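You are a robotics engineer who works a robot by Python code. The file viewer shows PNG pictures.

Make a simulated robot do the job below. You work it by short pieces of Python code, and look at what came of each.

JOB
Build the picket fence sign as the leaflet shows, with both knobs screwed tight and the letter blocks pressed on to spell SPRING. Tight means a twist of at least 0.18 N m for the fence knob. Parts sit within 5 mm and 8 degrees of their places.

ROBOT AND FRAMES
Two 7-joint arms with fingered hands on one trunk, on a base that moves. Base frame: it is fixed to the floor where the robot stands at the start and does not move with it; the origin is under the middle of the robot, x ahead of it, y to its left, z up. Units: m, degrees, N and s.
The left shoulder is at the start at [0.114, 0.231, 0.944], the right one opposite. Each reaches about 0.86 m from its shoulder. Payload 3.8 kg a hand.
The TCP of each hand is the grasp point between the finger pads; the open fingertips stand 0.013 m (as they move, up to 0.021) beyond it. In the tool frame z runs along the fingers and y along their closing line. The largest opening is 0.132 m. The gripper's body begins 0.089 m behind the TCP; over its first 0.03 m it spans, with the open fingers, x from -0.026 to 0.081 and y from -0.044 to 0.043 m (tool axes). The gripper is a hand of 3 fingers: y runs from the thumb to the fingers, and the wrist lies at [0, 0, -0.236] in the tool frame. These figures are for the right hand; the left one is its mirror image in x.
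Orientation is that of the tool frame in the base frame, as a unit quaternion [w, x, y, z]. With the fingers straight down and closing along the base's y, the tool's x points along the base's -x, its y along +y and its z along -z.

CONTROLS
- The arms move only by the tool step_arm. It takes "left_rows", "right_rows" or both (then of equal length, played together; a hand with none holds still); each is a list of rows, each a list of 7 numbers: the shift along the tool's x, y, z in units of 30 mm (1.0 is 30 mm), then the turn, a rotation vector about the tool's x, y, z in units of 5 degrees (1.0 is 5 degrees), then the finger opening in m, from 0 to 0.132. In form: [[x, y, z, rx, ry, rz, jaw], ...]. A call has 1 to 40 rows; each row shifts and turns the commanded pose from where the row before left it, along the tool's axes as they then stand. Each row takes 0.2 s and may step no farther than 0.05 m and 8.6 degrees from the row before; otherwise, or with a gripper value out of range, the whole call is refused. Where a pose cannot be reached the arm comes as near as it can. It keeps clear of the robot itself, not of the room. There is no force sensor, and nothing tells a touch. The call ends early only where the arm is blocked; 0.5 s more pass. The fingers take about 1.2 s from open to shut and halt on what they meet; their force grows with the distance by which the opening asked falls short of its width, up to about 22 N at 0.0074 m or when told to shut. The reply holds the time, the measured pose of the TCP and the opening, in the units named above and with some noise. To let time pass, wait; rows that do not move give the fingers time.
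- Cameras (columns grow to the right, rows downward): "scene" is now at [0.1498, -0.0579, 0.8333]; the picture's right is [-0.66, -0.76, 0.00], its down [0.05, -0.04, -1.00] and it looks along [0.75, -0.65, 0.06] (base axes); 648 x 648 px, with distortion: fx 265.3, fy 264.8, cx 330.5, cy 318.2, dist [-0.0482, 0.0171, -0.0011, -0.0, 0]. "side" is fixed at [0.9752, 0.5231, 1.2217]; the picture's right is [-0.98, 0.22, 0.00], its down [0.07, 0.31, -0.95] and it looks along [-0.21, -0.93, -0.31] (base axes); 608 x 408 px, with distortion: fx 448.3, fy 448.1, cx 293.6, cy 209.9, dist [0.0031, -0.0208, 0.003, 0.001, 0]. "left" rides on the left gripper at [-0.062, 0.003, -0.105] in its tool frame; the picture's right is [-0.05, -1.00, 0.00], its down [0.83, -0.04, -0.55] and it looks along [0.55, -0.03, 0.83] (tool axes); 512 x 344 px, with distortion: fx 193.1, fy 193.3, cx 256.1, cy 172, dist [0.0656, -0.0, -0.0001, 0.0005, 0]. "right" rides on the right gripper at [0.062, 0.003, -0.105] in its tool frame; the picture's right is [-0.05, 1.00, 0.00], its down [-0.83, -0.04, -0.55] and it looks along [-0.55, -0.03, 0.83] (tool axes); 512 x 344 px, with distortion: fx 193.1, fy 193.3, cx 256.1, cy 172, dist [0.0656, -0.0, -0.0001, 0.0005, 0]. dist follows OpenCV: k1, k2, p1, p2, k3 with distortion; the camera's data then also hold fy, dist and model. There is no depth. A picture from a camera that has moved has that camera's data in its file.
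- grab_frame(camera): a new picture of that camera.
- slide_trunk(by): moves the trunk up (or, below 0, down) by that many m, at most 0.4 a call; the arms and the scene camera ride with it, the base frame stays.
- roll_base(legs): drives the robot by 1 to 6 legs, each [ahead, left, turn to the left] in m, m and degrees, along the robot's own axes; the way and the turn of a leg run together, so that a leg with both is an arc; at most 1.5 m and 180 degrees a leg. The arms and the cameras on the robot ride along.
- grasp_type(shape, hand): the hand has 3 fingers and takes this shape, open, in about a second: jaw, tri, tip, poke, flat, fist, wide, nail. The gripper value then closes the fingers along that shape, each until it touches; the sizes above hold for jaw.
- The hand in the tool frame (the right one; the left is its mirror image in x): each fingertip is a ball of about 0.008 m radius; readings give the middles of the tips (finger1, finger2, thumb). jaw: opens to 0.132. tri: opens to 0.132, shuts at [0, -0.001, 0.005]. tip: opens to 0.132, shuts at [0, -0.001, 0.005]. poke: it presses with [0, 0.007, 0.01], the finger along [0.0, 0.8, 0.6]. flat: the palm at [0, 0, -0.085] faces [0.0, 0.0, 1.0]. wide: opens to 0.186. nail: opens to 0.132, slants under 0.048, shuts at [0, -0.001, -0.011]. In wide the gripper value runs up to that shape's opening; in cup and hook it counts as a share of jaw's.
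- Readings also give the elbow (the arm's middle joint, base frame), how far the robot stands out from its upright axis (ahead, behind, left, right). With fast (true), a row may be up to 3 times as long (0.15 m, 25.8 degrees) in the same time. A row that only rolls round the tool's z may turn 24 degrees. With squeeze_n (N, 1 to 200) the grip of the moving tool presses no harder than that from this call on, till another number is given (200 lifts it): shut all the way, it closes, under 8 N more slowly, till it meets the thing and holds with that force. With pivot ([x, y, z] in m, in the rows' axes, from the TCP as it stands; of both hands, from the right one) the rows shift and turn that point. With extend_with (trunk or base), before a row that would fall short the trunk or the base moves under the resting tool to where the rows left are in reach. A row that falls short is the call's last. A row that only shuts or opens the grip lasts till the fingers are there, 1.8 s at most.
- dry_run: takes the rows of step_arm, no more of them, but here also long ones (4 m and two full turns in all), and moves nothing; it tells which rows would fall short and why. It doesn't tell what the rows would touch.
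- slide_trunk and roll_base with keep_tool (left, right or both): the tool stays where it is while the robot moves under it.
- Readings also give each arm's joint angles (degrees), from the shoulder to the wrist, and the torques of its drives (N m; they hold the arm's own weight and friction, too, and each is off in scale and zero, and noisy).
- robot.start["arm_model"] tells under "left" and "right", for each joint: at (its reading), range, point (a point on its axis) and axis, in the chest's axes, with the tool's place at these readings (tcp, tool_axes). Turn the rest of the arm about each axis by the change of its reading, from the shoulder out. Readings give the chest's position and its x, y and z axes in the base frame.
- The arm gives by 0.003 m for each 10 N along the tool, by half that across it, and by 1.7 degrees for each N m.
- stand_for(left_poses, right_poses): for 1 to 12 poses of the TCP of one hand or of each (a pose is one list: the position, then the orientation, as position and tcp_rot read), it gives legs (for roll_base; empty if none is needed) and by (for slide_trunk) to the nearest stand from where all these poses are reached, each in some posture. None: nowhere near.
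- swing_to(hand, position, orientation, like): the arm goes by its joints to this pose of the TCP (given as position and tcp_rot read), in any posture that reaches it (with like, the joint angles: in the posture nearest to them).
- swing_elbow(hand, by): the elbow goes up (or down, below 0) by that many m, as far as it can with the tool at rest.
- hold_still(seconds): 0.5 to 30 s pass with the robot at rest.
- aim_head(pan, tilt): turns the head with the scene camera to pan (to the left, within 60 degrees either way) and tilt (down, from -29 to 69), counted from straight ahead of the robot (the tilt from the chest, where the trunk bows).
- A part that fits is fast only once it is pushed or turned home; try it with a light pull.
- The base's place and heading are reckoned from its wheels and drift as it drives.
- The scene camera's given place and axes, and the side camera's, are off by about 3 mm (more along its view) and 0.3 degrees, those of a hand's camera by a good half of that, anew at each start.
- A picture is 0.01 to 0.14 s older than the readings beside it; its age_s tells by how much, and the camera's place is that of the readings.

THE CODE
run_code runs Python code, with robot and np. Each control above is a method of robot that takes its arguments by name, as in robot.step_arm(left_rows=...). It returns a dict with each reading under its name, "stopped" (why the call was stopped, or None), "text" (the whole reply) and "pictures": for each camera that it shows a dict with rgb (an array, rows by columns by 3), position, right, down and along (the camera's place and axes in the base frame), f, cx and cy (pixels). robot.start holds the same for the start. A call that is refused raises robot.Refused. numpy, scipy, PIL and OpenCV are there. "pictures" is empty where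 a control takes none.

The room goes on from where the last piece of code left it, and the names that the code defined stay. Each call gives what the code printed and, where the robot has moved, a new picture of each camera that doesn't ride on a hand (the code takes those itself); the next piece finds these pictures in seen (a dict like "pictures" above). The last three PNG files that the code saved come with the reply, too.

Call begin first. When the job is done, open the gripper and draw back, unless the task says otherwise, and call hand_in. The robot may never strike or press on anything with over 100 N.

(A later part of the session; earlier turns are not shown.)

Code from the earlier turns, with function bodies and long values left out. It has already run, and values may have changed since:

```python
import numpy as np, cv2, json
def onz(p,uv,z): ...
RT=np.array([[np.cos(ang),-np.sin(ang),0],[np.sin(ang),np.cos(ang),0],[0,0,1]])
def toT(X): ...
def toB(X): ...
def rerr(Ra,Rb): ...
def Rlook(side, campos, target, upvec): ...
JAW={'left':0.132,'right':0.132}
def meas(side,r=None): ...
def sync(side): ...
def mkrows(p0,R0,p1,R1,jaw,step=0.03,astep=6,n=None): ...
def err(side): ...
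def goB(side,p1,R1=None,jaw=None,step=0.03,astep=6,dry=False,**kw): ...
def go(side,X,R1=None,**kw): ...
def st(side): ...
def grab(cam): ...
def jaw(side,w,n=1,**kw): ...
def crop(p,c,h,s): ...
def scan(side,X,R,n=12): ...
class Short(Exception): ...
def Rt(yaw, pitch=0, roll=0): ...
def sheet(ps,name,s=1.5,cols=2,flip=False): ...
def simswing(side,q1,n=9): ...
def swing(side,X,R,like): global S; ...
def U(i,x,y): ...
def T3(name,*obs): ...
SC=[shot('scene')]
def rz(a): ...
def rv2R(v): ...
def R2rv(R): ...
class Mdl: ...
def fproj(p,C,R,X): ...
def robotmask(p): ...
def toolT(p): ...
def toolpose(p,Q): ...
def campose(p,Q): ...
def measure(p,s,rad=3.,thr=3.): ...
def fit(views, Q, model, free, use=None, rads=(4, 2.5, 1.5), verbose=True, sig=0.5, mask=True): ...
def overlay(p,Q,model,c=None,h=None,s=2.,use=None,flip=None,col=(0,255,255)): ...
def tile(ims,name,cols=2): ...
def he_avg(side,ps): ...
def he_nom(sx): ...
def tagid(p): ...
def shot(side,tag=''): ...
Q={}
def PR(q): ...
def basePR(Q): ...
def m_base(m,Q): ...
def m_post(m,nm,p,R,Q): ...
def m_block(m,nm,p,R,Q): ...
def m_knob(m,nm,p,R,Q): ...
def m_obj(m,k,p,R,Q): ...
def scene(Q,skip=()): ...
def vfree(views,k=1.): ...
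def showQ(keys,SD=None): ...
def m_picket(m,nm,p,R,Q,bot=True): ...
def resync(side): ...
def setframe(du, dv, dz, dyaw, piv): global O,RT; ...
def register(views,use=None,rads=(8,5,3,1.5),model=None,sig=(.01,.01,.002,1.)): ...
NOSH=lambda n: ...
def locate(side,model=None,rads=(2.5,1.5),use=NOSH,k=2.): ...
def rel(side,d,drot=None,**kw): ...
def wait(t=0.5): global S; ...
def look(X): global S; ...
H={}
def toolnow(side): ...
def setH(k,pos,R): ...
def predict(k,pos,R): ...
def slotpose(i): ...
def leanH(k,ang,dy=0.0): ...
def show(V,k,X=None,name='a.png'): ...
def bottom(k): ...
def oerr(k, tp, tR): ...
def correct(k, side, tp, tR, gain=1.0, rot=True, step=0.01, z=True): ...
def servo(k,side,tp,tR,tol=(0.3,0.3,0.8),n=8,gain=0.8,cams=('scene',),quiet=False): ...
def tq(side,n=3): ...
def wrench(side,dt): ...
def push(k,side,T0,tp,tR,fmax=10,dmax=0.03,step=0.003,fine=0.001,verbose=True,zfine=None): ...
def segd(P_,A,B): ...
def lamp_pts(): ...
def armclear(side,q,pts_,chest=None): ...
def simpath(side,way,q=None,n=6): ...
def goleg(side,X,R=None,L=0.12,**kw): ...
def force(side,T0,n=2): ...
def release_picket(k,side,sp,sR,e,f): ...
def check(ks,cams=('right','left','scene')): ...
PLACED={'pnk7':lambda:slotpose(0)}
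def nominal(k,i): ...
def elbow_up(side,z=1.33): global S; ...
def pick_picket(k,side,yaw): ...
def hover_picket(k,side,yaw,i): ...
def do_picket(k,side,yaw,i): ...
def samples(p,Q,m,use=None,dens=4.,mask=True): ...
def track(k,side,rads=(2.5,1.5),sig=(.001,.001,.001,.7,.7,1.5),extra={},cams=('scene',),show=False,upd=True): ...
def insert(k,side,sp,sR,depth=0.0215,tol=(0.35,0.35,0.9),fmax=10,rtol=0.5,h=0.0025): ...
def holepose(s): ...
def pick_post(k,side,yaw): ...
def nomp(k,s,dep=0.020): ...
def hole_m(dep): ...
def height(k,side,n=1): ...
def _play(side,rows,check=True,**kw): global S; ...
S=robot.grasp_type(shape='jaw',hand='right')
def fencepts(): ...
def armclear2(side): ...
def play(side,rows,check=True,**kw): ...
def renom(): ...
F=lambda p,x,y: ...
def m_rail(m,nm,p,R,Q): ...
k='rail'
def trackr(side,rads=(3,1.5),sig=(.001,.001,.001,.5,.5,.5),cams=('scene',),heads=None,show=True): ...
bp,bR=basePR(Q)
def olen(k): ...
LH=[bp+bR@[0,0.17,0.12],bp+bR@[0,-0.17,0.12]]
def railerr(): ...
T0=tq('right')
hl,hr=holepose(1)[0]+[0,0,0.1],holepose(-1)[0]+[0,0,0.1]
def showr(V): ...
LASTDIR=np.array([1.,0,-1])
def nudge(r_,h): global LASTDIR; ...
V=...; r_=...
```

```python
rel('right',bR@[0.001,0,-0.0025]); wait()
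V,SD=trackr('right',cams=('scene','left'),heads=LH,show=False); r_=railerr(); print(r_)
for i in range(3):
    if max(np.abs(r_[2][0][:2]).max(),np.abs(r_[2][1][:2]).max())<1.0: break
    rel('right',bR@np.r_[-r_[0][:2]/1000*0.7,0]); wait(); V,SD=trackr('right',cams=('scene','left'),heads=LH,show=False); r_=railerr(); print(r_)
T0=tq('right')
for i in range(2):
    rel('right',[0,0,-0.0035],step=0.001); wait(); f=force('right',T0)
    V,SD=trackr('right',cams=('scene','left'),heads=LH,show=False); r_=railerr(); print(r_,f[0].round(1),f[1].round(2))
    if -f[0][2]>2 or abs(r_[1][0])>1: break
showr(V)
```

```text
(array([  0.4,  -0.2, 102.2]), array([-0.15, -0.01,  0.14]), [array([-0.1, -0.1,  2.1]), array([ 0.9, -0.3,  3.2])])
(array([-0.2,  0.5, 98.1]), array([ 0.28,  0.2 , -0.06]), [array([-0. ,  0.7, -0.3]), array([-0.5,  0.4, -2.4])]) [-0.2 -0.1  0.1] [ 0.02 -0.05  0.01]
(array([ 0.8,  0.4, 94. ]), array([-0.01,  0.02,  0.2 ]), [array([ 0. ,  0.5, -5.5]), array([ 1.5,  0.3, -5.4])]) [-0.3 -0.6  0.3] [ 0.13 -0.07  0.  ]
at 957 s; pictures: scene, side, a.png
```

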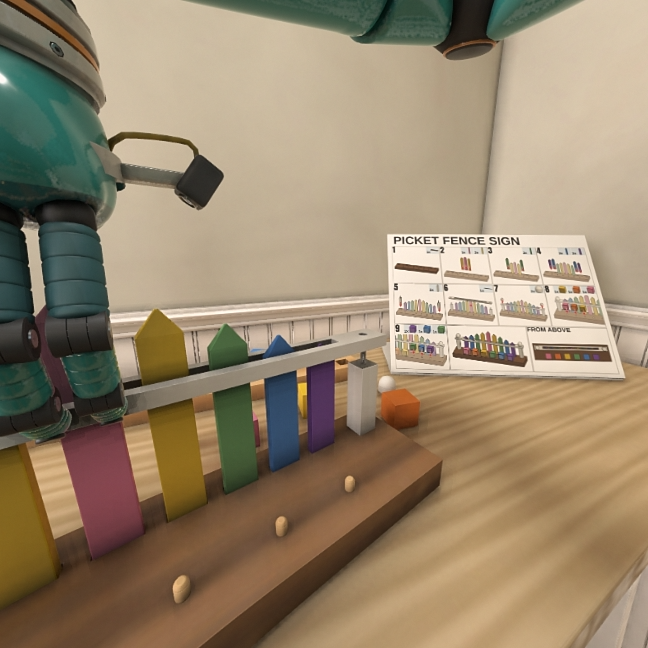

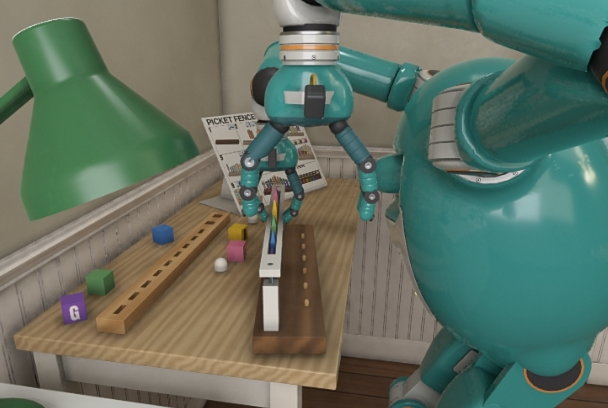

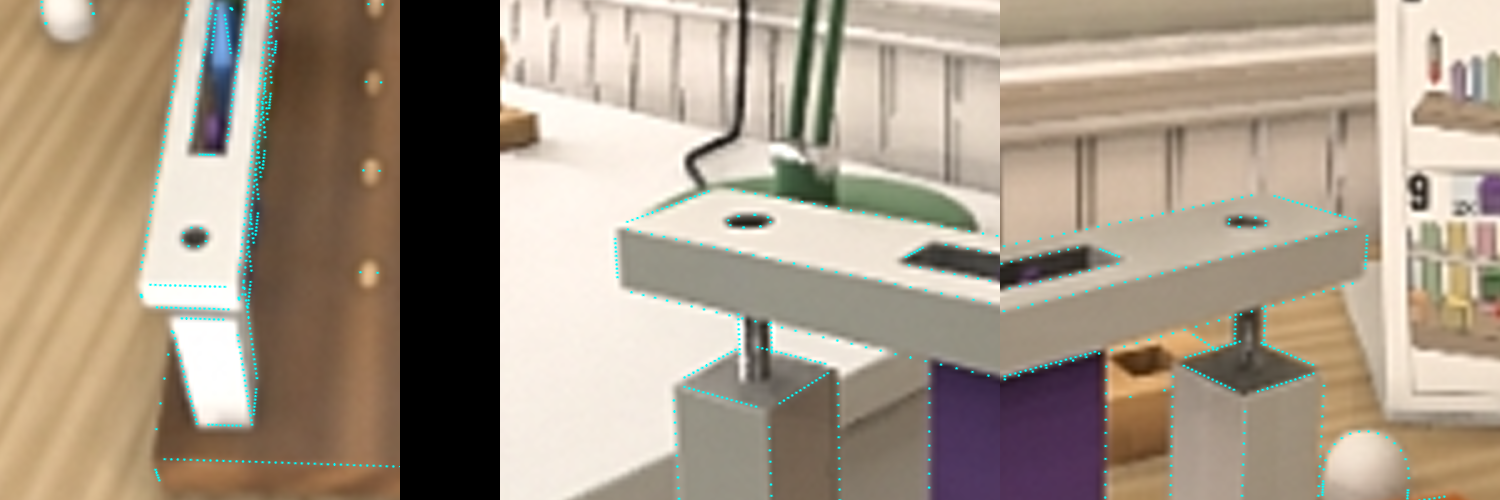

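```python
rel('right',bR@[-0.0006,-0.0003,0])
f=push(k,'right',T0,bp,bR,fmax=4.5,dmax=0.024,step=0.003,fine=0.001,zfine=79)
V,SD=trackr('right',cams=('scene','left'),heads=LH,show=False); r_=railerr(); print(r_)
if abs(r_[0][2]-75.5)<1.5:
    rel('right',[0,0,0.001]); jaw('right',0.05); p=toolnow('right')[0]; go('right',[p[0],p[1],1.04],step=0.015); wait()
    V=[shot('right')]
    for X in LH: look(X); V.append(shot('scene'))
    V.append(shot('left'))
    fit(V,Q,scene,vfree(V,1.5),use=lambda n:n[:4]!=k and NOSH(n),rads=(3,1.5),verbose=False)
    fit(V,Q,scene,{k:[.001]*3+[.5,1,.5]},use=lambda n:n in('rail','rail_o'),rads=(3,1.5)); print(railerr())
showr(V)
```

```text
d 0.0 z 92.9 F [-0.  -0.5  0.2] [0.1  0.01 0.02]
  d 3.0 z 91.5 F [-0.6  0.   0.4] [-0.02 -0.13  0.01]
  d 6.0 z 88.3 F [-0.6 -0.2  0.3] [ 0.03 -0.14  0.01]
  d 9.0 z 84.4 F [-0.5 -0.9  0.3] [ 0.2  -0.11  0.01]
  d 12.0 z 82.5 F [-0.9 -0.1 -0.2] [ 0.03 -0.22  0.01]
  d 15.0 z 79.1 F [-1.  -0.1 -0. ] [ 0.01 -0.23  0.  ]
  d 18.0 z 76.2 F [-1.1 -0.8  0.2] [ 0.18 -0.23  0.01]
  d 19.0 z 75.5 F [-0.7 -1.   0.4] [ 0.19 -0.07  0.04]
  d 20.0 z 75.3 F [-1.7 -2.1 -3.6] [ 0.31 -0.2   0.  ]
  d 21.0 z 75.2 F [-1.2 -1.  -4.5] [ 0.07 -0.12  0.01]
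  d 22.0 z 74.7 F [-1.9 -2.7 -7.6] [ 0.43 -0.24 -0.02]
(array([-0.6, -0.2, 75.1]), array([-0.02, -0.22, -0.  ]), [array([ -0.6,  -0.1, -24.5]), array([ -0.6,  -0.4, -24.3])])
fit n [234, 221, 229, 105] mad [0.1, 0.15, 0.14, 0.23]
(array([-0.5, -0.3, 75.2]), array([ 0.02, -0.31,  0.15]), [array([ -1.1,  -0.1, -24.3]), array([  0.1,  -0.4, -24.4])])
at 982 s; pictures: scene, side, a.png
```

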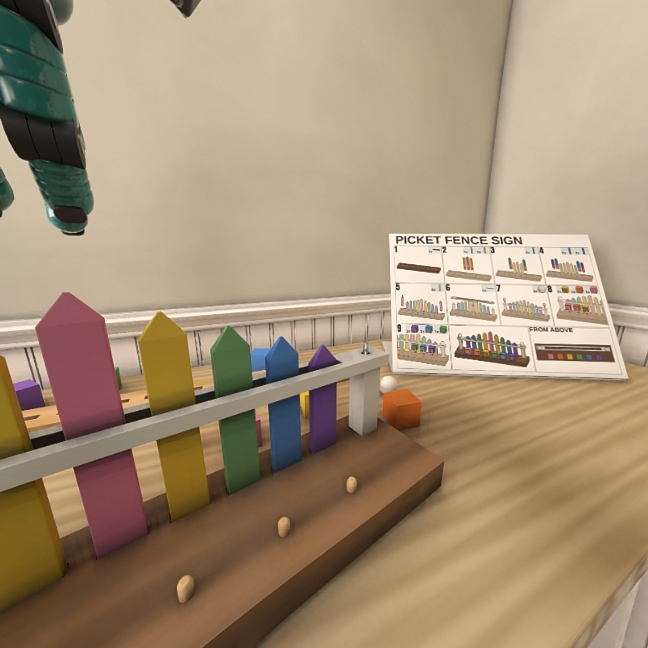

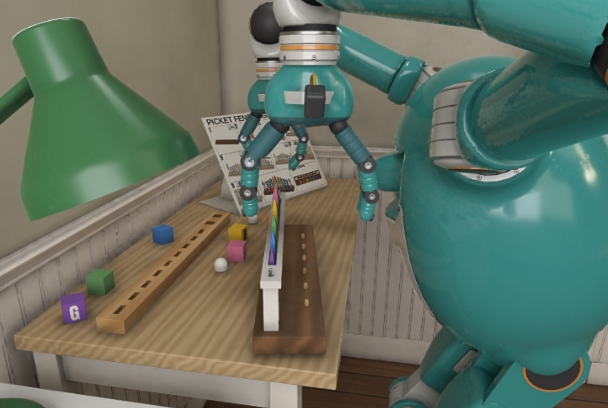

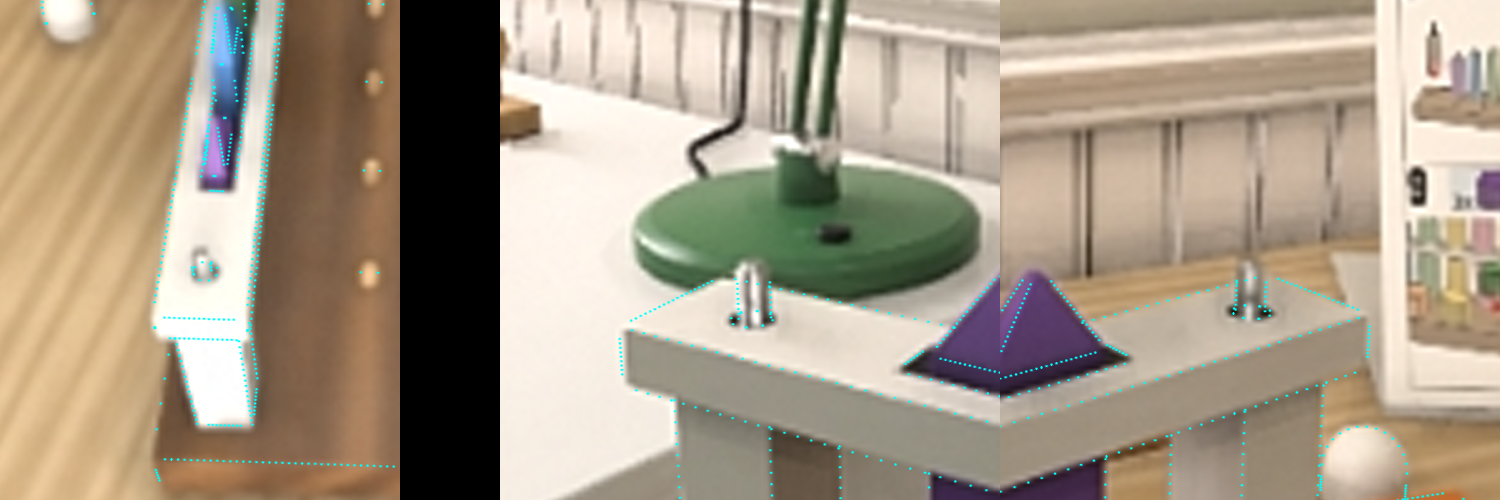

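```python
PLACED['rail']=lambda:(basePR(Q)[0]+[0,0,0.0752],basePR(Q)[1])
try: goleg('left',[-0.03,0.15,1.11],Rt(95),jaw=0.04)
except Short as e: print(e)
k='knobB'; G=Q[k][:3].copy()
goleg('right',[0.24,-0.50,1.02],Rt(150),jaw=0.046); goleg('right',[G[0],G[1],0.95],Rt(150)); elbow_up('right',1.2)
go('right',[G[0],G[1],0.86],step=0.02); look(G); wait(); st('right')
pos,R,p=locate('right'); print(pos); ps=shot('scene'); fit([ps],Q,scene,vfree([ps],2),use=NOSH,rads=(3,1.5))
tile([overlay(p,Q,None,G,(30,30),9),overlay(p,Q,scene,G,(30,30),9),overlay(SC[0],Q,None,Q['knobA'][:3],(17,17),16)],'a.png',3)
```

```text
right T [ 0.283  -0.5766  0.8612] err mm [-1.7  0.2  1.2] deg [ 0.11 -0.01 -0.09] w 0.0456 q [98.1, 77.6, -84.0, 101.8, -84.8, 75.4, -13.7] elb [ 0.06 -0.77  1.17]
[ 0.2823 -0.5778  0.8617]
fit n [879] mad [0.19]
at 991 s; pictures: scene, side, a.png
```

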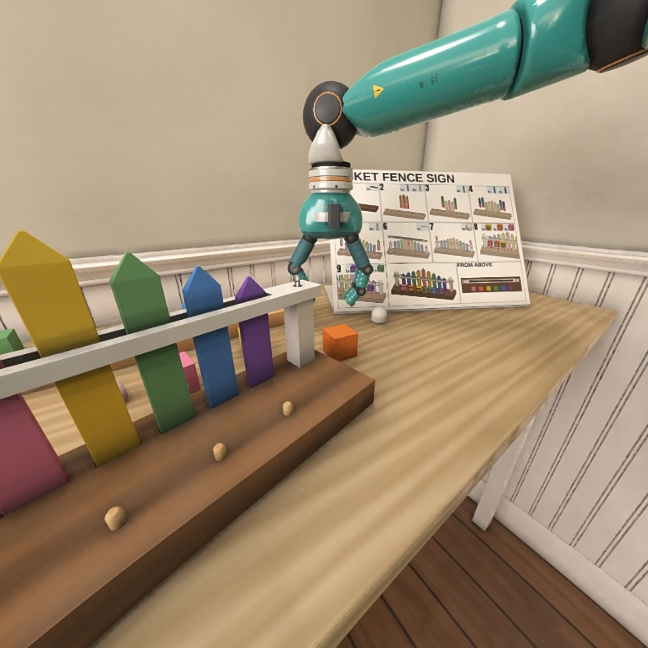

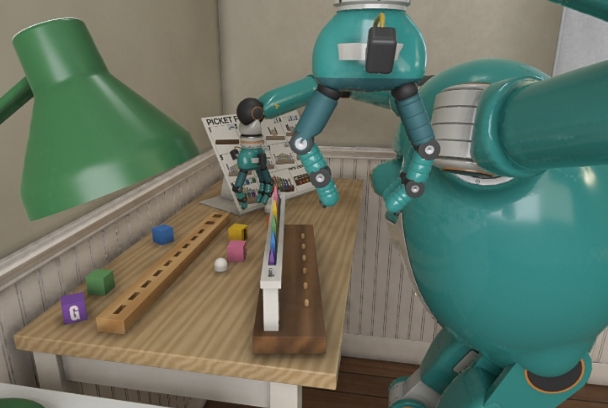

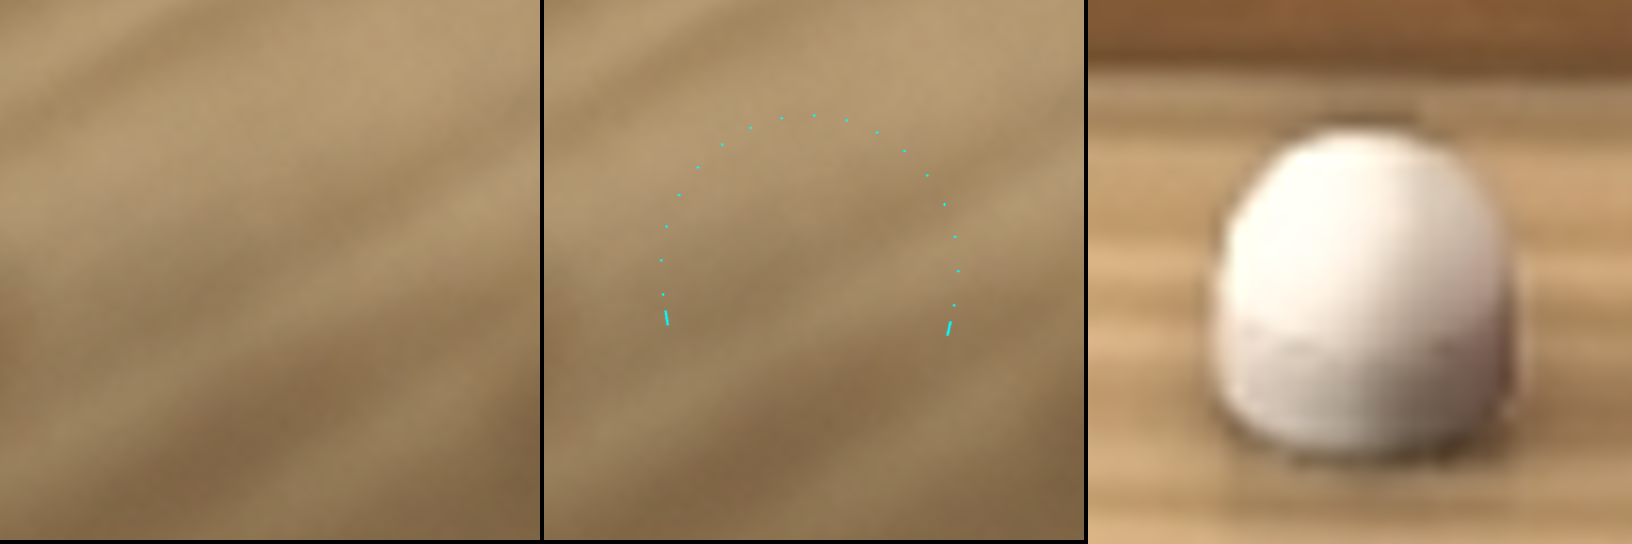

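```python
p_low=p
go('right',[G[0]-0.03,G[1],0.95],step=0.02); wait()
pos,R,p=locate('right',use=lambda n:NOSH(n) and n!='knobB'); ps=shot('scene'); wait(1.0); ps2=shot('scene')
print(toT(onz(ps,(379,315),0.815)))
tile([overlay(p_low,Q,scene,s=1.5),overlay(p,Q,scene,s=1.5)],'a.png')
tile([overlay(ps,Q,scene,(350,310),(90,60),4),overlay(ps2,Q,None,(350,310),(90,60),4)],'b.png')
```

```text
[ 0.2613 -0.6699  0.8151]
at 993 s; pictures: scene, side, a.png, b.png
```

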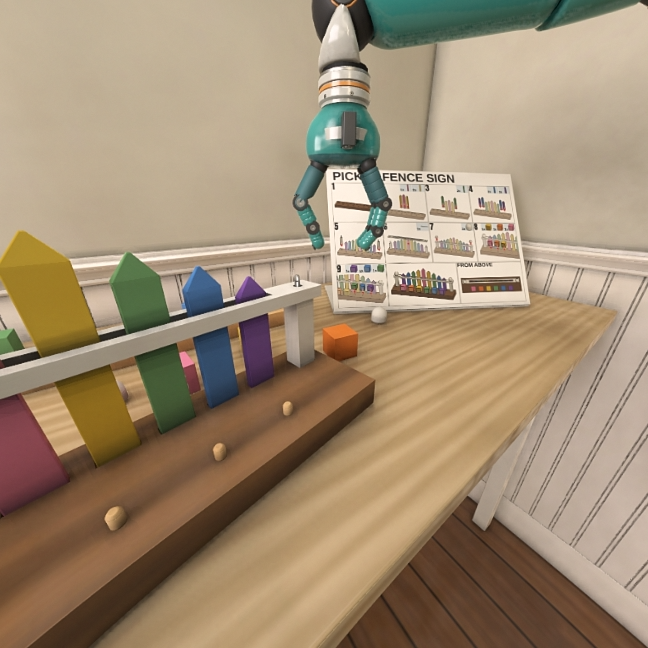

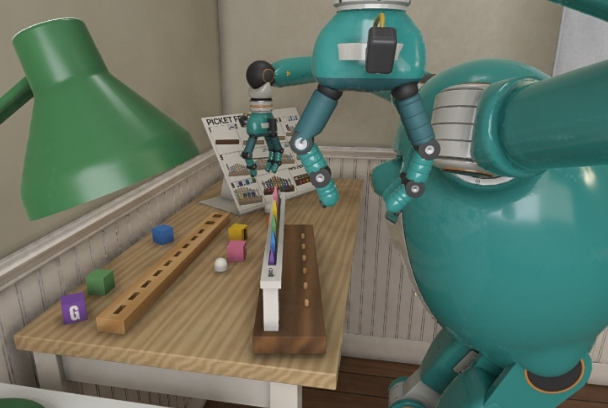

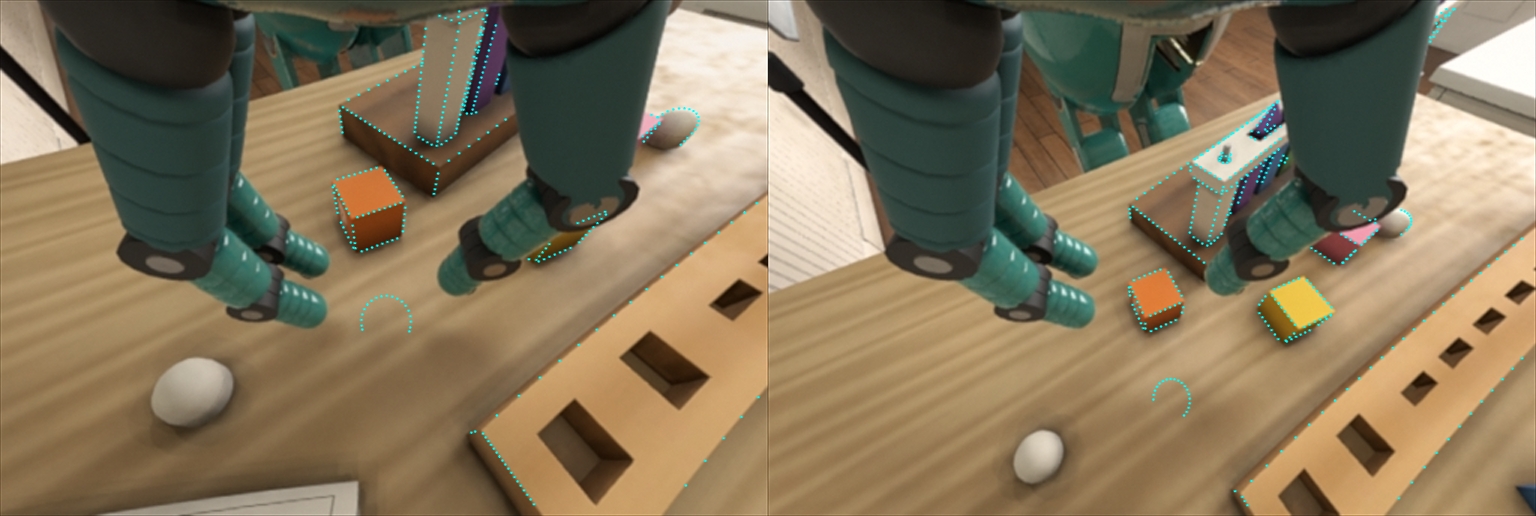

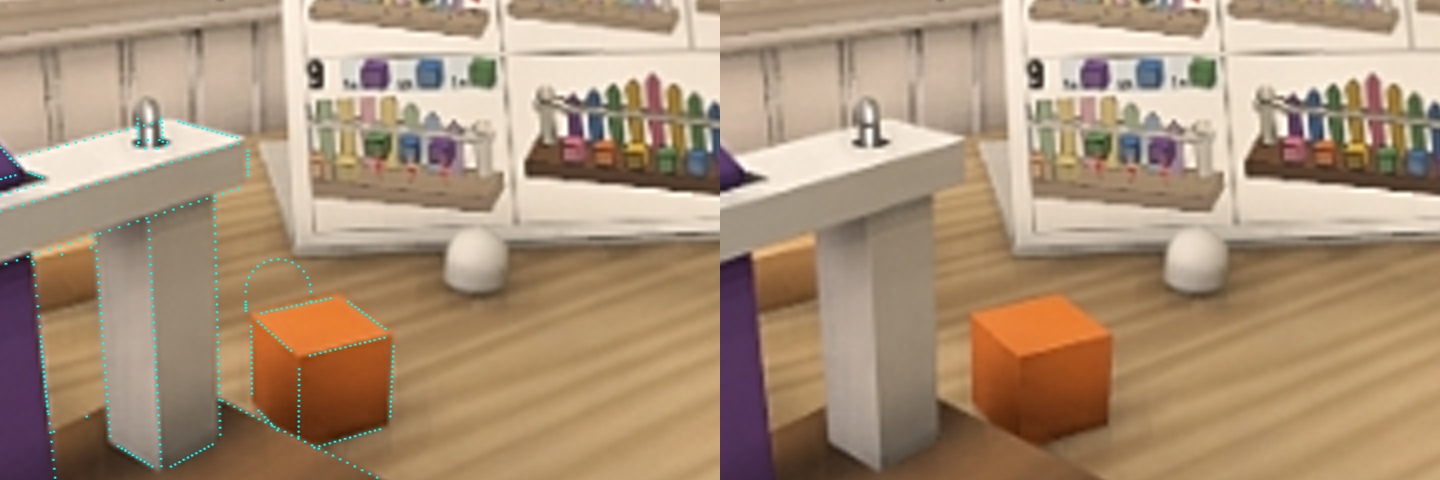

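```python
X=T3('knobB',(p_low,(511-192/1.5,343-392/1.5)),(p,(511-(1039-768)/1.5,343-456/1.5)),(ps,(379,315)))
Q['knobB'][:2]=X[:2]
fit([p_low,p,ps],Q,scene,vfree([p_low,p,ps],2),use=lambda n:NOSH(n) and n!='knobB',rads=(3,1.5))
SD=fit([p_low,p,ps],Q,scene,{'knobB':[.003,.003,.001,0,0,0]},use=lambda n:n=='knobB',rads=(4,2,1.5)); showQ(['knobB'],SD)
G=Q['knobB'][:3].copy()
go('right',[G[0],G[1],0.95],Rt(148)); go('right',[G[0],G[1],0.855],step=0.01); wait(); st('right')
pos,R,p=locate('right'); print(pos); ps=shot('scene'); fit([ps],Q,scene,vfree([ps],2),use=NOSH,rads=(3,1.5))
tile([overlay(p,Q,None,G,(30,30),8),overlay(p,Q,scene,G,(30,30),8),overlay(ps,Q,scene,G+[0,0,0.03],(60,60),4)],'a.png',3)
```

```text
knobB [ 0.264  -0.6717  0.8134] [(-0.3, 1.6), (0.9, -1.3), (-0.4, 0.2)]
fit n [296, 346, 871] mad [0.16, 0.14, 0.19]
fit n [19, 19, 16] mad [0.26, 0.21, 0.19]
knobB [ 0.2618 -0.6714  0.8146  0.      0.      0.    ] [0.0001 0.0001 0.0003 0.     0.     0.    ]
right T [ 0.2623 -0.6717  0.8559] err mm [ 0.5 -0.3  0.9] deg [0.14 0.33 0.32] w 0.0456 q [92.3, 88.3, -84.2, 100.6, -83.1, 72.3, -25.1] elb [ 0.01 -0.8   1.18]
[ 0.2612 -0.6722  0.8557]
fit n [895] mad [0.19]
at 998 s; pictures: scene, side, a.png
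```

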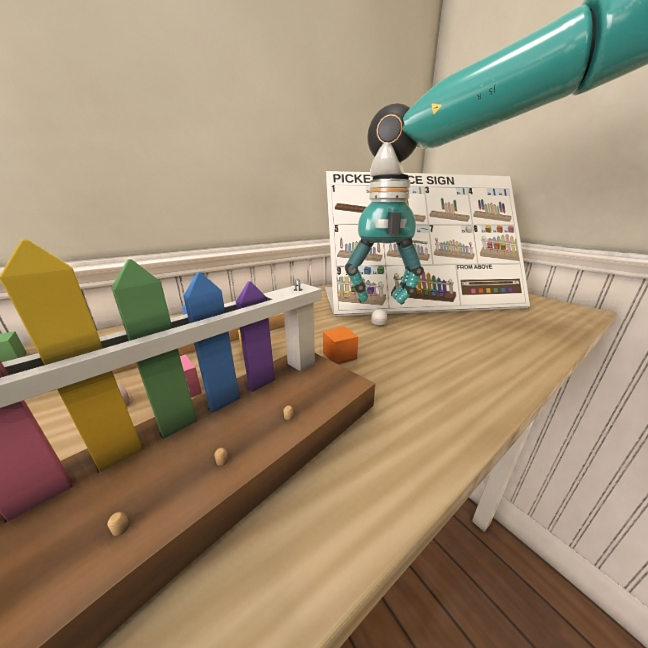

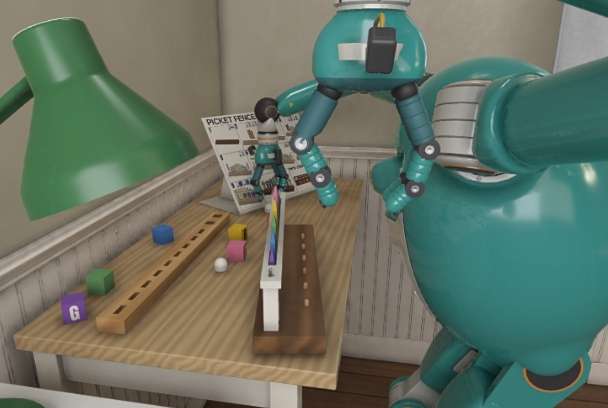

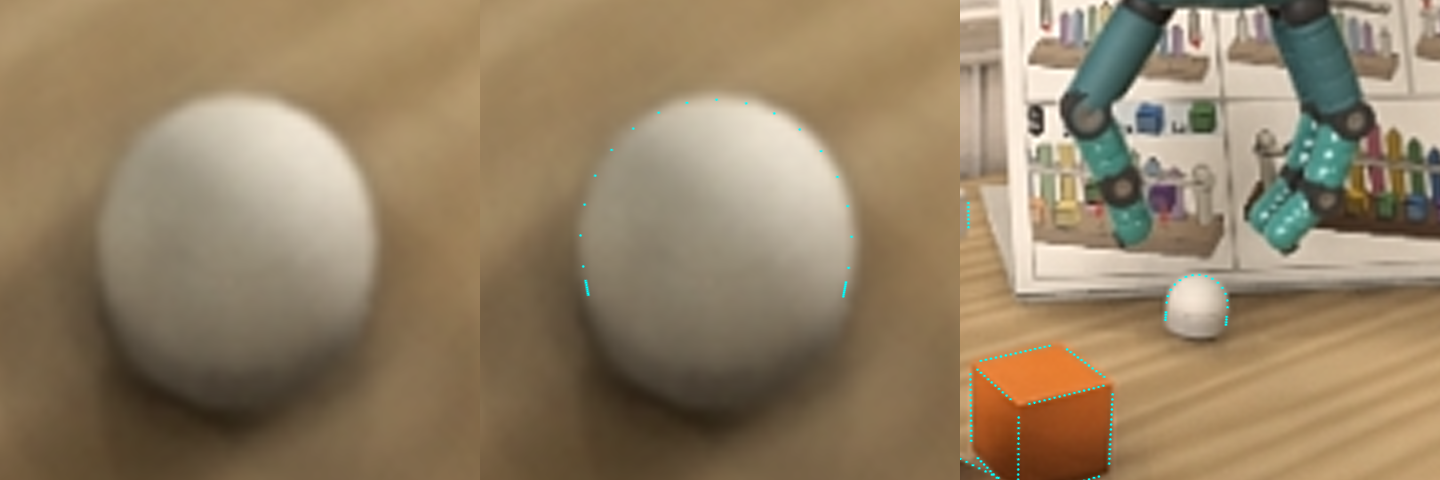

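```python
go('right',[G[0]-0.01,G[1]+0.006,0.92],step=0.015); go('right',[G[0]-0.04,G[1]+0.025,0.95])
go('right',toolnow('right')[0],Rt(58),astep=8); go('right',toolnow('right')[0],Rt(-32),astep=8); st('right')
def grasp_knob(k,side,yaw,zg=0.8158):
    Rg=Rt(yaw); Ry=RT.T@Rg; G=Q[k][:3]-Ry[:,1]*0.002
    go(side,[G[0],G[1],0.93],Rg,jaw=0.044); go(side,[G[0],G[1],0.835],step=0.012); wait()
    for i in range(4):
        pos,R,p=locate(side,use=lambda n:NOSH(n) and n!=k); q0=Q[k].copy()
        fit([p],Q,scene,{k:[.002,.002,0,0,0,0]},use=lambda n:n==k,rads=(4,2,1.5),verbose=False); G=Q[k][:3]-Ry[:,1]*0.002
        e=(pos-G)*1000; print(' grasp err',e.round(1),'knob moved',((Q[k]-q0)[:2]*1000).round(1))
        if (np.abs(e[:2])<0.7).all() or i==3: break
        if np.abs(e[:2]).max()>6: raise Short('grasp err')
        rel(side,-e*[1,1,0]/1000*0.8); wait()
    rel(side,[0,0,zg+0.003-pos[2]],step=0.004); wait(); T0=tq(side)
    pos,R,p=locate(side,use=lambda n:NOSH(n) and n!=k); rel(side,np.r_[(G-pos)[:2]*0.7,zg-pos[2]],step=0.001); wait()
    pos,R,p=locate(side,use=lambda n:NOSH(n) and n!=k); print(' at',((pos-G)*1000).round(1),force(side,T0)[0].round(1)); setH(k,pos,R)
    return p
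p=grasp_knob(k,'right',-32); ps=shot('scene'); st('right')
tile([overlay(p,Q,scene,(256,160),(110,110),3),overlay(ps,Q,scene,G+[0,0,0.04],(55,55),6)],'a.png')
```

```text
right T [ 0.2202 -0.6468  0.951 ] err mm [-1.6 -0.4  1. ] deg [ 0.02  0.23 -0.04] w 0.0456 q [103.0, 96.1, -81.1, 112.1, -77.1, 83.2, 161.4] elb [-0.02 -0.81  1.22]
 grasp err [-0.7 -1.2 20.7] knob moved [1.  0.9]
 grasp err [ 0.   0.2 20.9] knob moved [-0.3 -0.3]
 at [0.6 0.  1.6] [ 0.1  0.1 -0.1]
right T [ 0.2608 -0.6734  0.8165] err mm [-0.6 -0.9  1.6] deg [0.01 0.11 0.21] w 0.0449 q [94.5, 86.8, -92.2, 100.0, -83.9, 65.7, 155.4] elb [ 0.02 -0.8   1.17]
at 1014 s; pictures: scene, side, a.png
```

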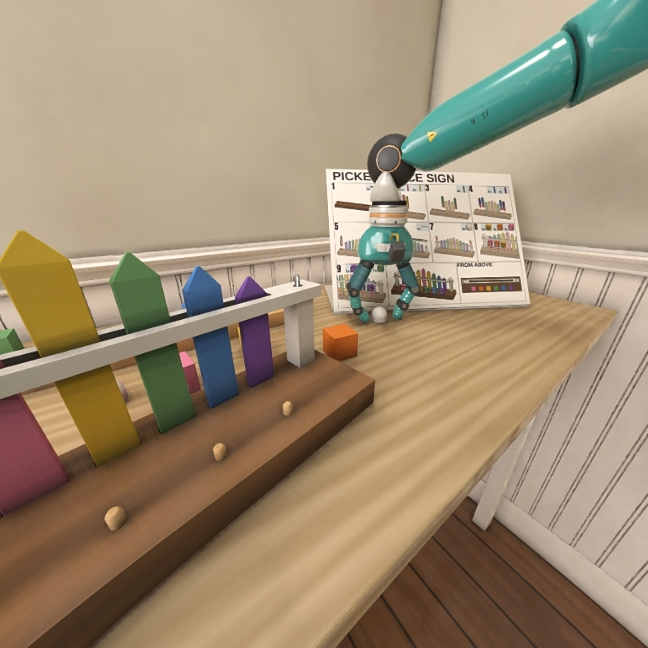

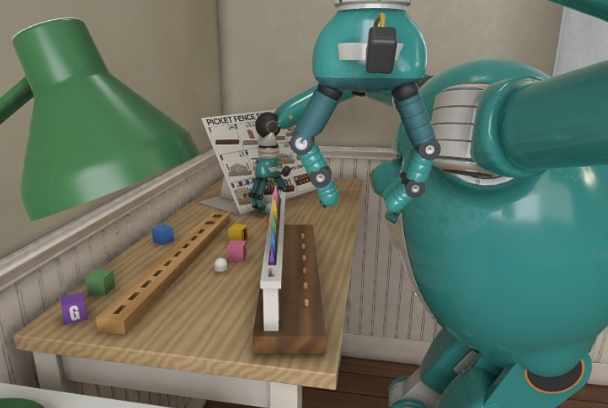

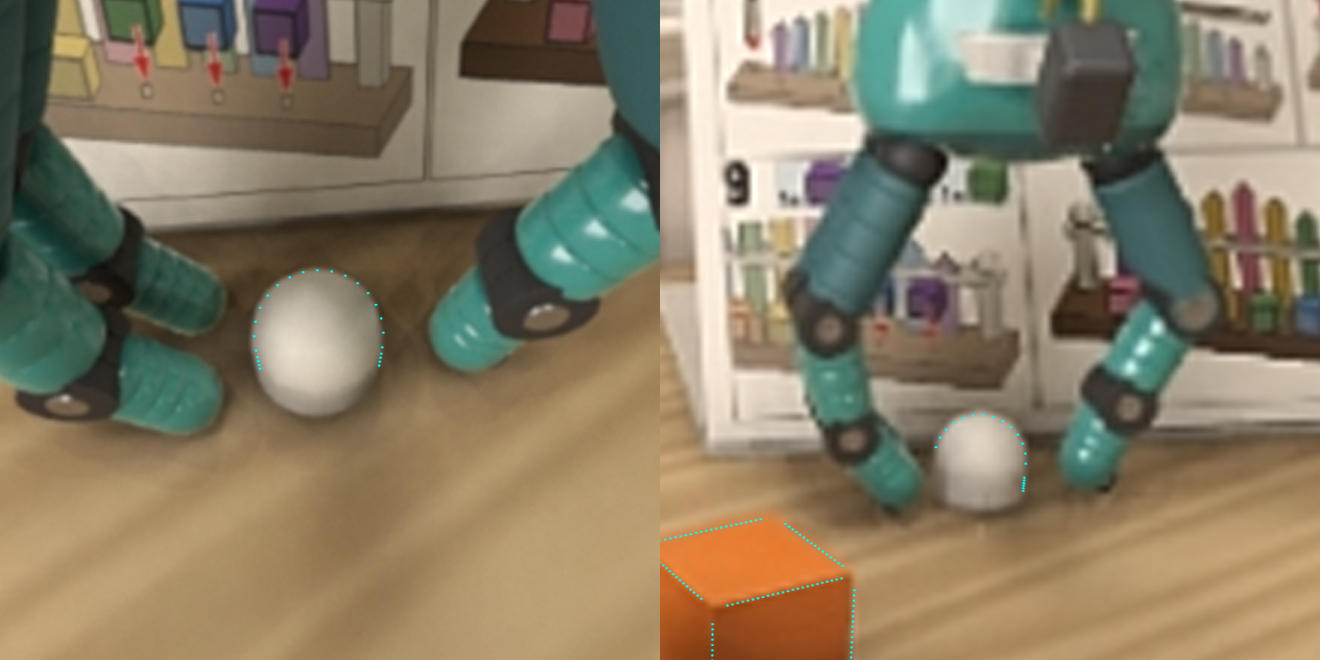

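```python
rel('right',[0,0,-0.0006])
jaw('right',0.0,squeeze_n=7); print(S['right_gripper_width'],S['right_fingertips']); jaw('right',0.0,n=3,squeeze_n=12); print(S['right_gripper_width'],S['right_fingertips'])
Q['kd']=np.array([0.0138,0.0137,0.0125])
def m_knob(m,nm,p,R,Q):
    d=Q['kd']; m.seg(nm,p,p+R[:,2],d[0],2); m.seg(nm,p-R[:,2]*(d[1]-0.002),p,d[0],1); m.circ(nm+'_o',p,R,d[2],-d[1],14)
    a=np.arange(14)*2*np.pi/14; V=[np.c_[r*np.cos(a),r*np.sin(a),np.full(14,z)] for r,z in ((d[2],-d[1]),(d[0],-d[1]+0.002),(d[0],0),(d[0]*.866,d[0]*.5),(d[0]*.5,d[0]*.866),(0.001,d[0]))]
    m.sol.append((nm,np.vstack(V)@R.T+p))
Q['knobA'][2]=0.8147
rel('right',[0,0,0.03],step=0.006); rel('right',[-0.03,0.02,0.03],step=0.015); p=toolnow('right')[0]; go('right',[p[0],p[1],0.98],step=0.02)
def studtop(kk): pp,pR=PR(Q[kk]); return pp+pR[:,2]*0.024
nomp('postB',-1); nomp('postA',1); sp=studtop('postB'); sR=basePR(Q)[1]
go('right',[0.21,-0.54,0.98],Rt(60),astep=8); go('right',[sp[0],sp[1]-0.02,0.98],Rt(150),astep=8); look(sp)
predict(k,*toolnow('right')); go('right',toolnow('right')[0]+sp+[0,0,0.012]-bottom(k),step=0.01); wait(); st('right')
def trackk(k,side,rads=(3,1.5),sig=(.001,.001,.001,.5,.5,0),cams=('scene',),extra={}):
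    V=[shot(side)]+[shot(c) for c in cams]; predict(k,*toolpose(V[0],Q))
    fit(V,Q,scene,vfree(V,2),use=lambda n:n[:len(k)]!=k and NOSH(n),rads=(3,1.5),verbose=False)
    predict(k,*toolpose(V[0],Q)); Rk=PR(Q[k])[1]; z=Rk[:,2]; Q[k][3:]=np.degrees(np.cross([0,0,1.],z))
    SD=fit(V,Q,scene,{k:list(sig),**extra},use=lambda n:n[:len(k)]==k,rads=rads,verbose=False); setH(k,*toolpose(V[0],Q)); return V,SD
V,SD=trackk(k,'right',rads=(5,3,1.5),sig=(.002,.002,.002,3,3,0)); print((bottom(k)-sp)*1000,Q[k][3:],SD[k],H[k][0]*1000)
def showk(V,k): tile([overlay(V[0],Q,scene,Q[k][:3],(40,40),6),overlay(V[1],Q,scene,Q[k][:3]-[0,0,0.01],(30,30),8),overlay(V[1],Q,None,Q[k][:3]-[0,0,0.01],(30,30),8)],'a.png',3)
showk(V,k)
```

```text
0.0222 [[0.0124, 0.0199, 0.0056], [-0.0121, 0.0202, 0.0053], [0.0001, -0.0181, 0.0034]]
0.0213 [[0.012, 0.0193, 0.0048], [-0.012, 0.019, 0.005], [-0.0005, -0.0171, 0.0045]]
right T [ 0.1877 -0.4654  0.9621] err mm [ 1.7 -0.7  2.3] deg [ 0.23 -0.01  0.01] w 0.0198 q [108.9, 74.8, -74.3, 123.8, -77.2, 87.0, 14.4] elb [ 0.08 -0.74  1.21]
[-0.6447 -1.062  15.6366] [0.3948 0.0994 0.    ] [0.0002 0.0002 0.0002 1.7787 1.3636 0.    ] [0.9043 2.2694 0.1494]
at 1030 s; pictures: scene, side, a.png
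```

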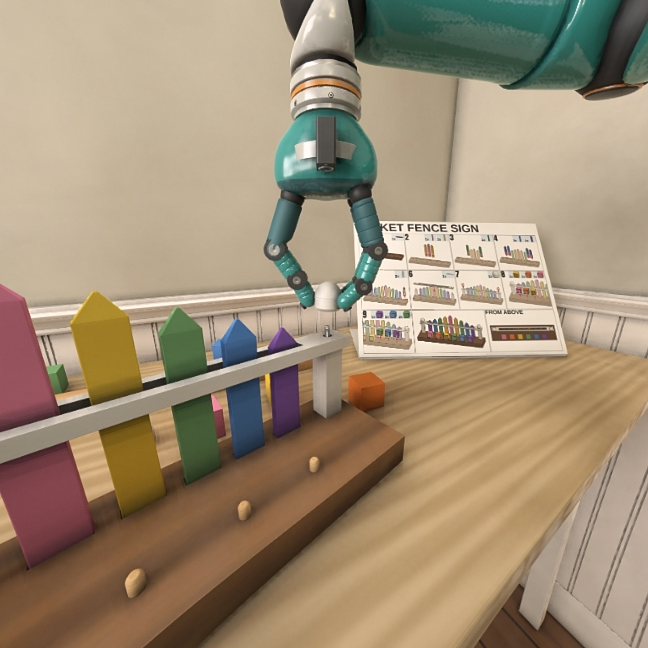

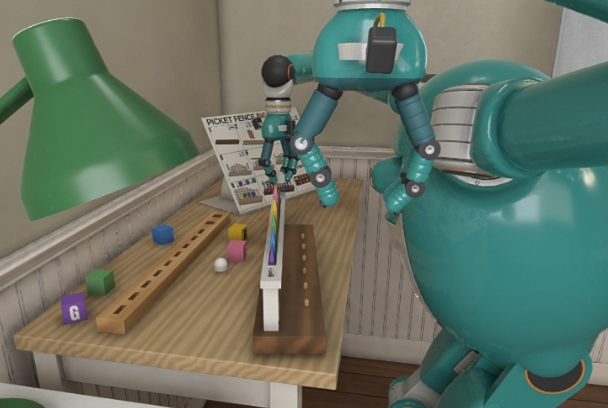

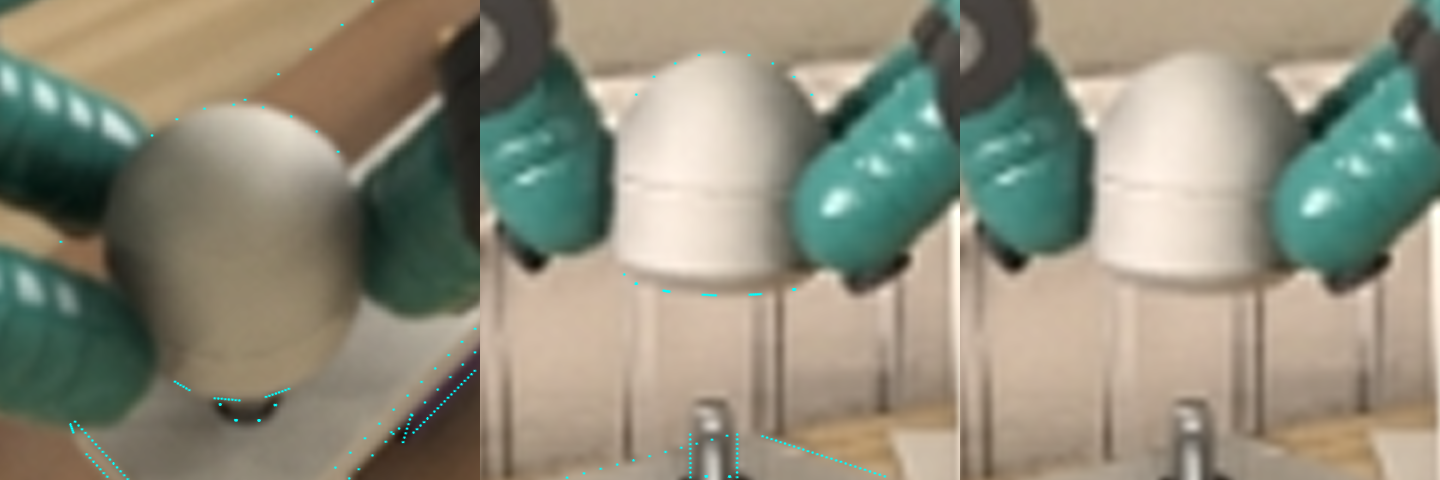

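```python
def spin(side,ang,c,dz=0.,astep=8,**kw):
    # turn the commanded pose by ang (deg, + = anticlockwise from above) about the upright through c (T frame)
    n=max(1,int(np.ceil(abs(ang)/astep))); p0,R0=toolnow(side); rows=[]; pp,Rp=p0,R0
    for i in range(1,n+1):
        Rz=rz(ang*i/n); p1=c+Rz@(p0-c)+[0,0,dz*i/n]; R1=Rz@R0
        rows+=mkrows(toB(pp),RT@Rp,toB(p1),RT@R1,JAW[side],n=1); pp,Rp=p1,R1
    play(side,rows,**kw)
def axis(side,k): p,R=toolnow(side); return p+R@np.array([0,0.0027,0])
q7=lambda s:S[s+'_joint angles'][6]
spin('right',q7('right')+158,axis('right',k)); wait(); st('right')
def servok(k,side,tp,tol=(0.4,0.4,0.9),n=7):
    for i in range(n):
        V,SD=trackk(k,side); e=(bottom(k)-tp)*1000; print('  servo',e.round(2),Q[k][3:5].round(1),(H[k][0]*1000).round(1))
        if (np.abs(e)<tol).all() or i==n-1: break
        if np.abs(e[:2]).max()>6: raise Short('large')
        rel(side,-e/1000*0.8,step=0.004); wait()
    return V
V=servok(k,'right',sp+[0,0,0.003]); showk(V,k)
```

```text
right T [ 0.1829 -0.4712  0.9614] err mm [-0.  -2.   1.6] deg [0.26 0.2  0.17] w 0.0198 q [99.4, 73.5, -64.2, 124.0, -79.5, 92.0, -157.8] elb [ 0.08 -0.75  1.18]
  servo [-1.9  -0.51 12.46] [-0.1 -0. ] [ 1.1  2.8 -0.2]
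  servo [-1.28  0.7   3.81] [-0.1 -0. ] [ 1.   2.7 -0.1]
  servo [ 0.19 -0.23  0.74] [-0.1  0. ] [1.  2.6 0.1]
at 1037 s; pictures: scene, side, a.png
```

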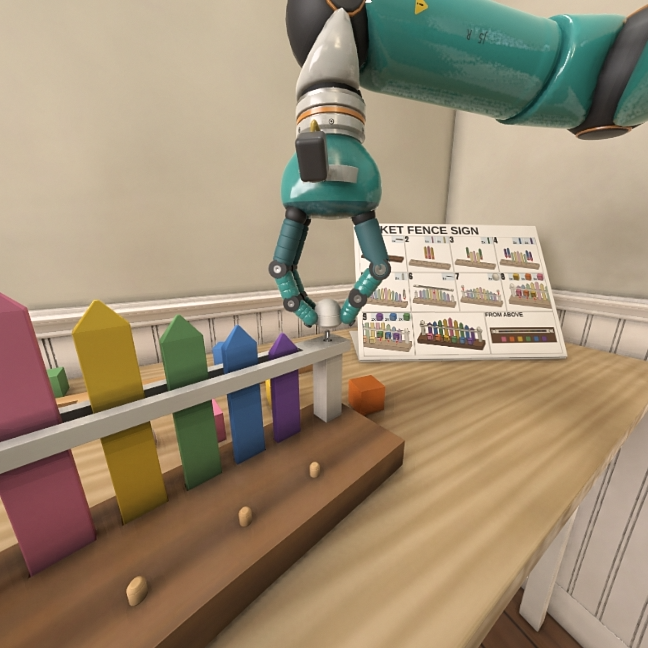

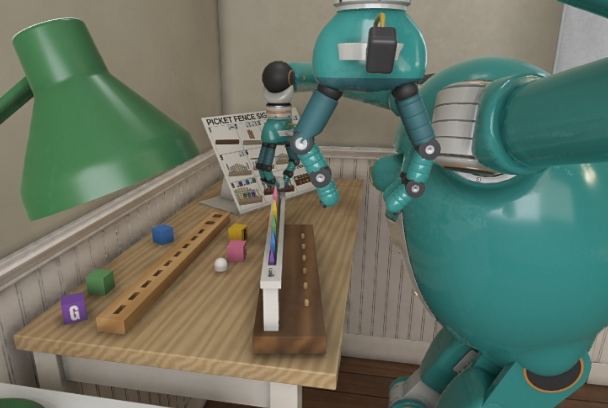

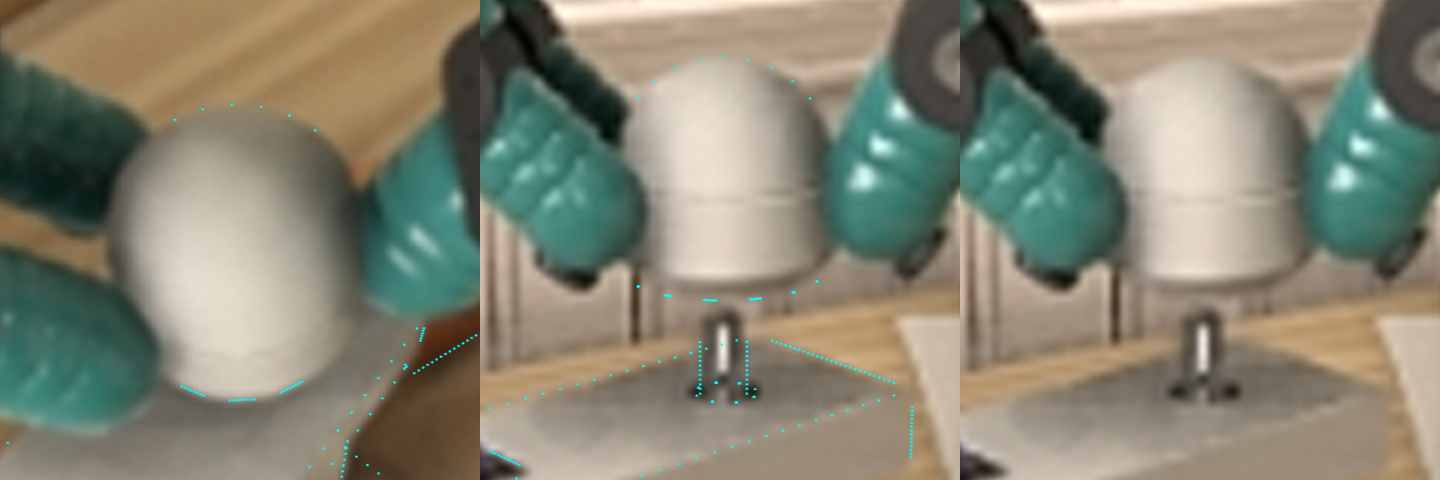

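```python
T0=tq('right',5); print(T0)
for i in range(14):
    rel('right',[0,0,-0.001]); f=force('right',T0); pos,R=meas('right'); predict(k,toT(pos),RT.T@R); print(i,((bottom(k)-sp)*1000).round(1),f[0].round(1),f[1].round(2))
    if -f[0][2]>3: break
V,SD=trackk(k,'right'); print((bottom(k)-sp)*1000,Q[k][3:],H[k][0]*1000); showk(V,k)
```

```text
[15.81   4.6    8.068 -1.092  0.056 -0.026  0.036]
0 [ 0.2 -1.2  2.5] [ 0.1  0.3 -0.1] [-0.06  0.02  0.01]
1 [0.2 0.1 1. ] [-0.1  0.4 -0.1] [-0.09 -0.04  0.  ]
2 [ 1.1 -1.4  1.2] [-0.1  0.3 -0.2] [-0.08 -0.02  0.01]
3 [ 1.3  0.2 -1.9] [-0.1  0.2 -0.7] [-0.06 -0.01  0.01]
4 [-0.6 -1.1 -2.7] [-0.2 -0.4 -0.1] [ 0.06 -0.06  0.01]
5 [-1.  -1.1 -3.5] [-0.2  0.3 -0.1] [-0.09 -0.05  0.01]
6 [-1.  -1.1 -3.5] [-0.2 -0.4 -0. ] [ 0.06 -0.06  0.02]
7 [-0.2 -0.1 -5.2] [-0.2  0.2 -0.1] [-0.07 -0.06  0.01]
8 [-1.2  0.6 -6.4] [-0.4  0.  -0. ] [-0.01 -0.05  0.01]
9 [ 0.6  0.  -7.1] [-1.2 -1.1  0.4] [ 0.18 -0.24  0.  ]
10 [ 0.6  0.3 -7.6] [-0.8 -0.2 -2.8] [-0.04 -0.17  0.  ]
11 [-0.6  0.2 -9.2] [-0.5 -0.3 -3.8] [-0.01 -0.07  0.01]
[-0.2167 -0.2276 -8.5908] [ 0.0078 -0.076   0.    ] [ 0.8891  2.8538 -0.2661]
at 1052 s; pictures: scene, side, a.png
```

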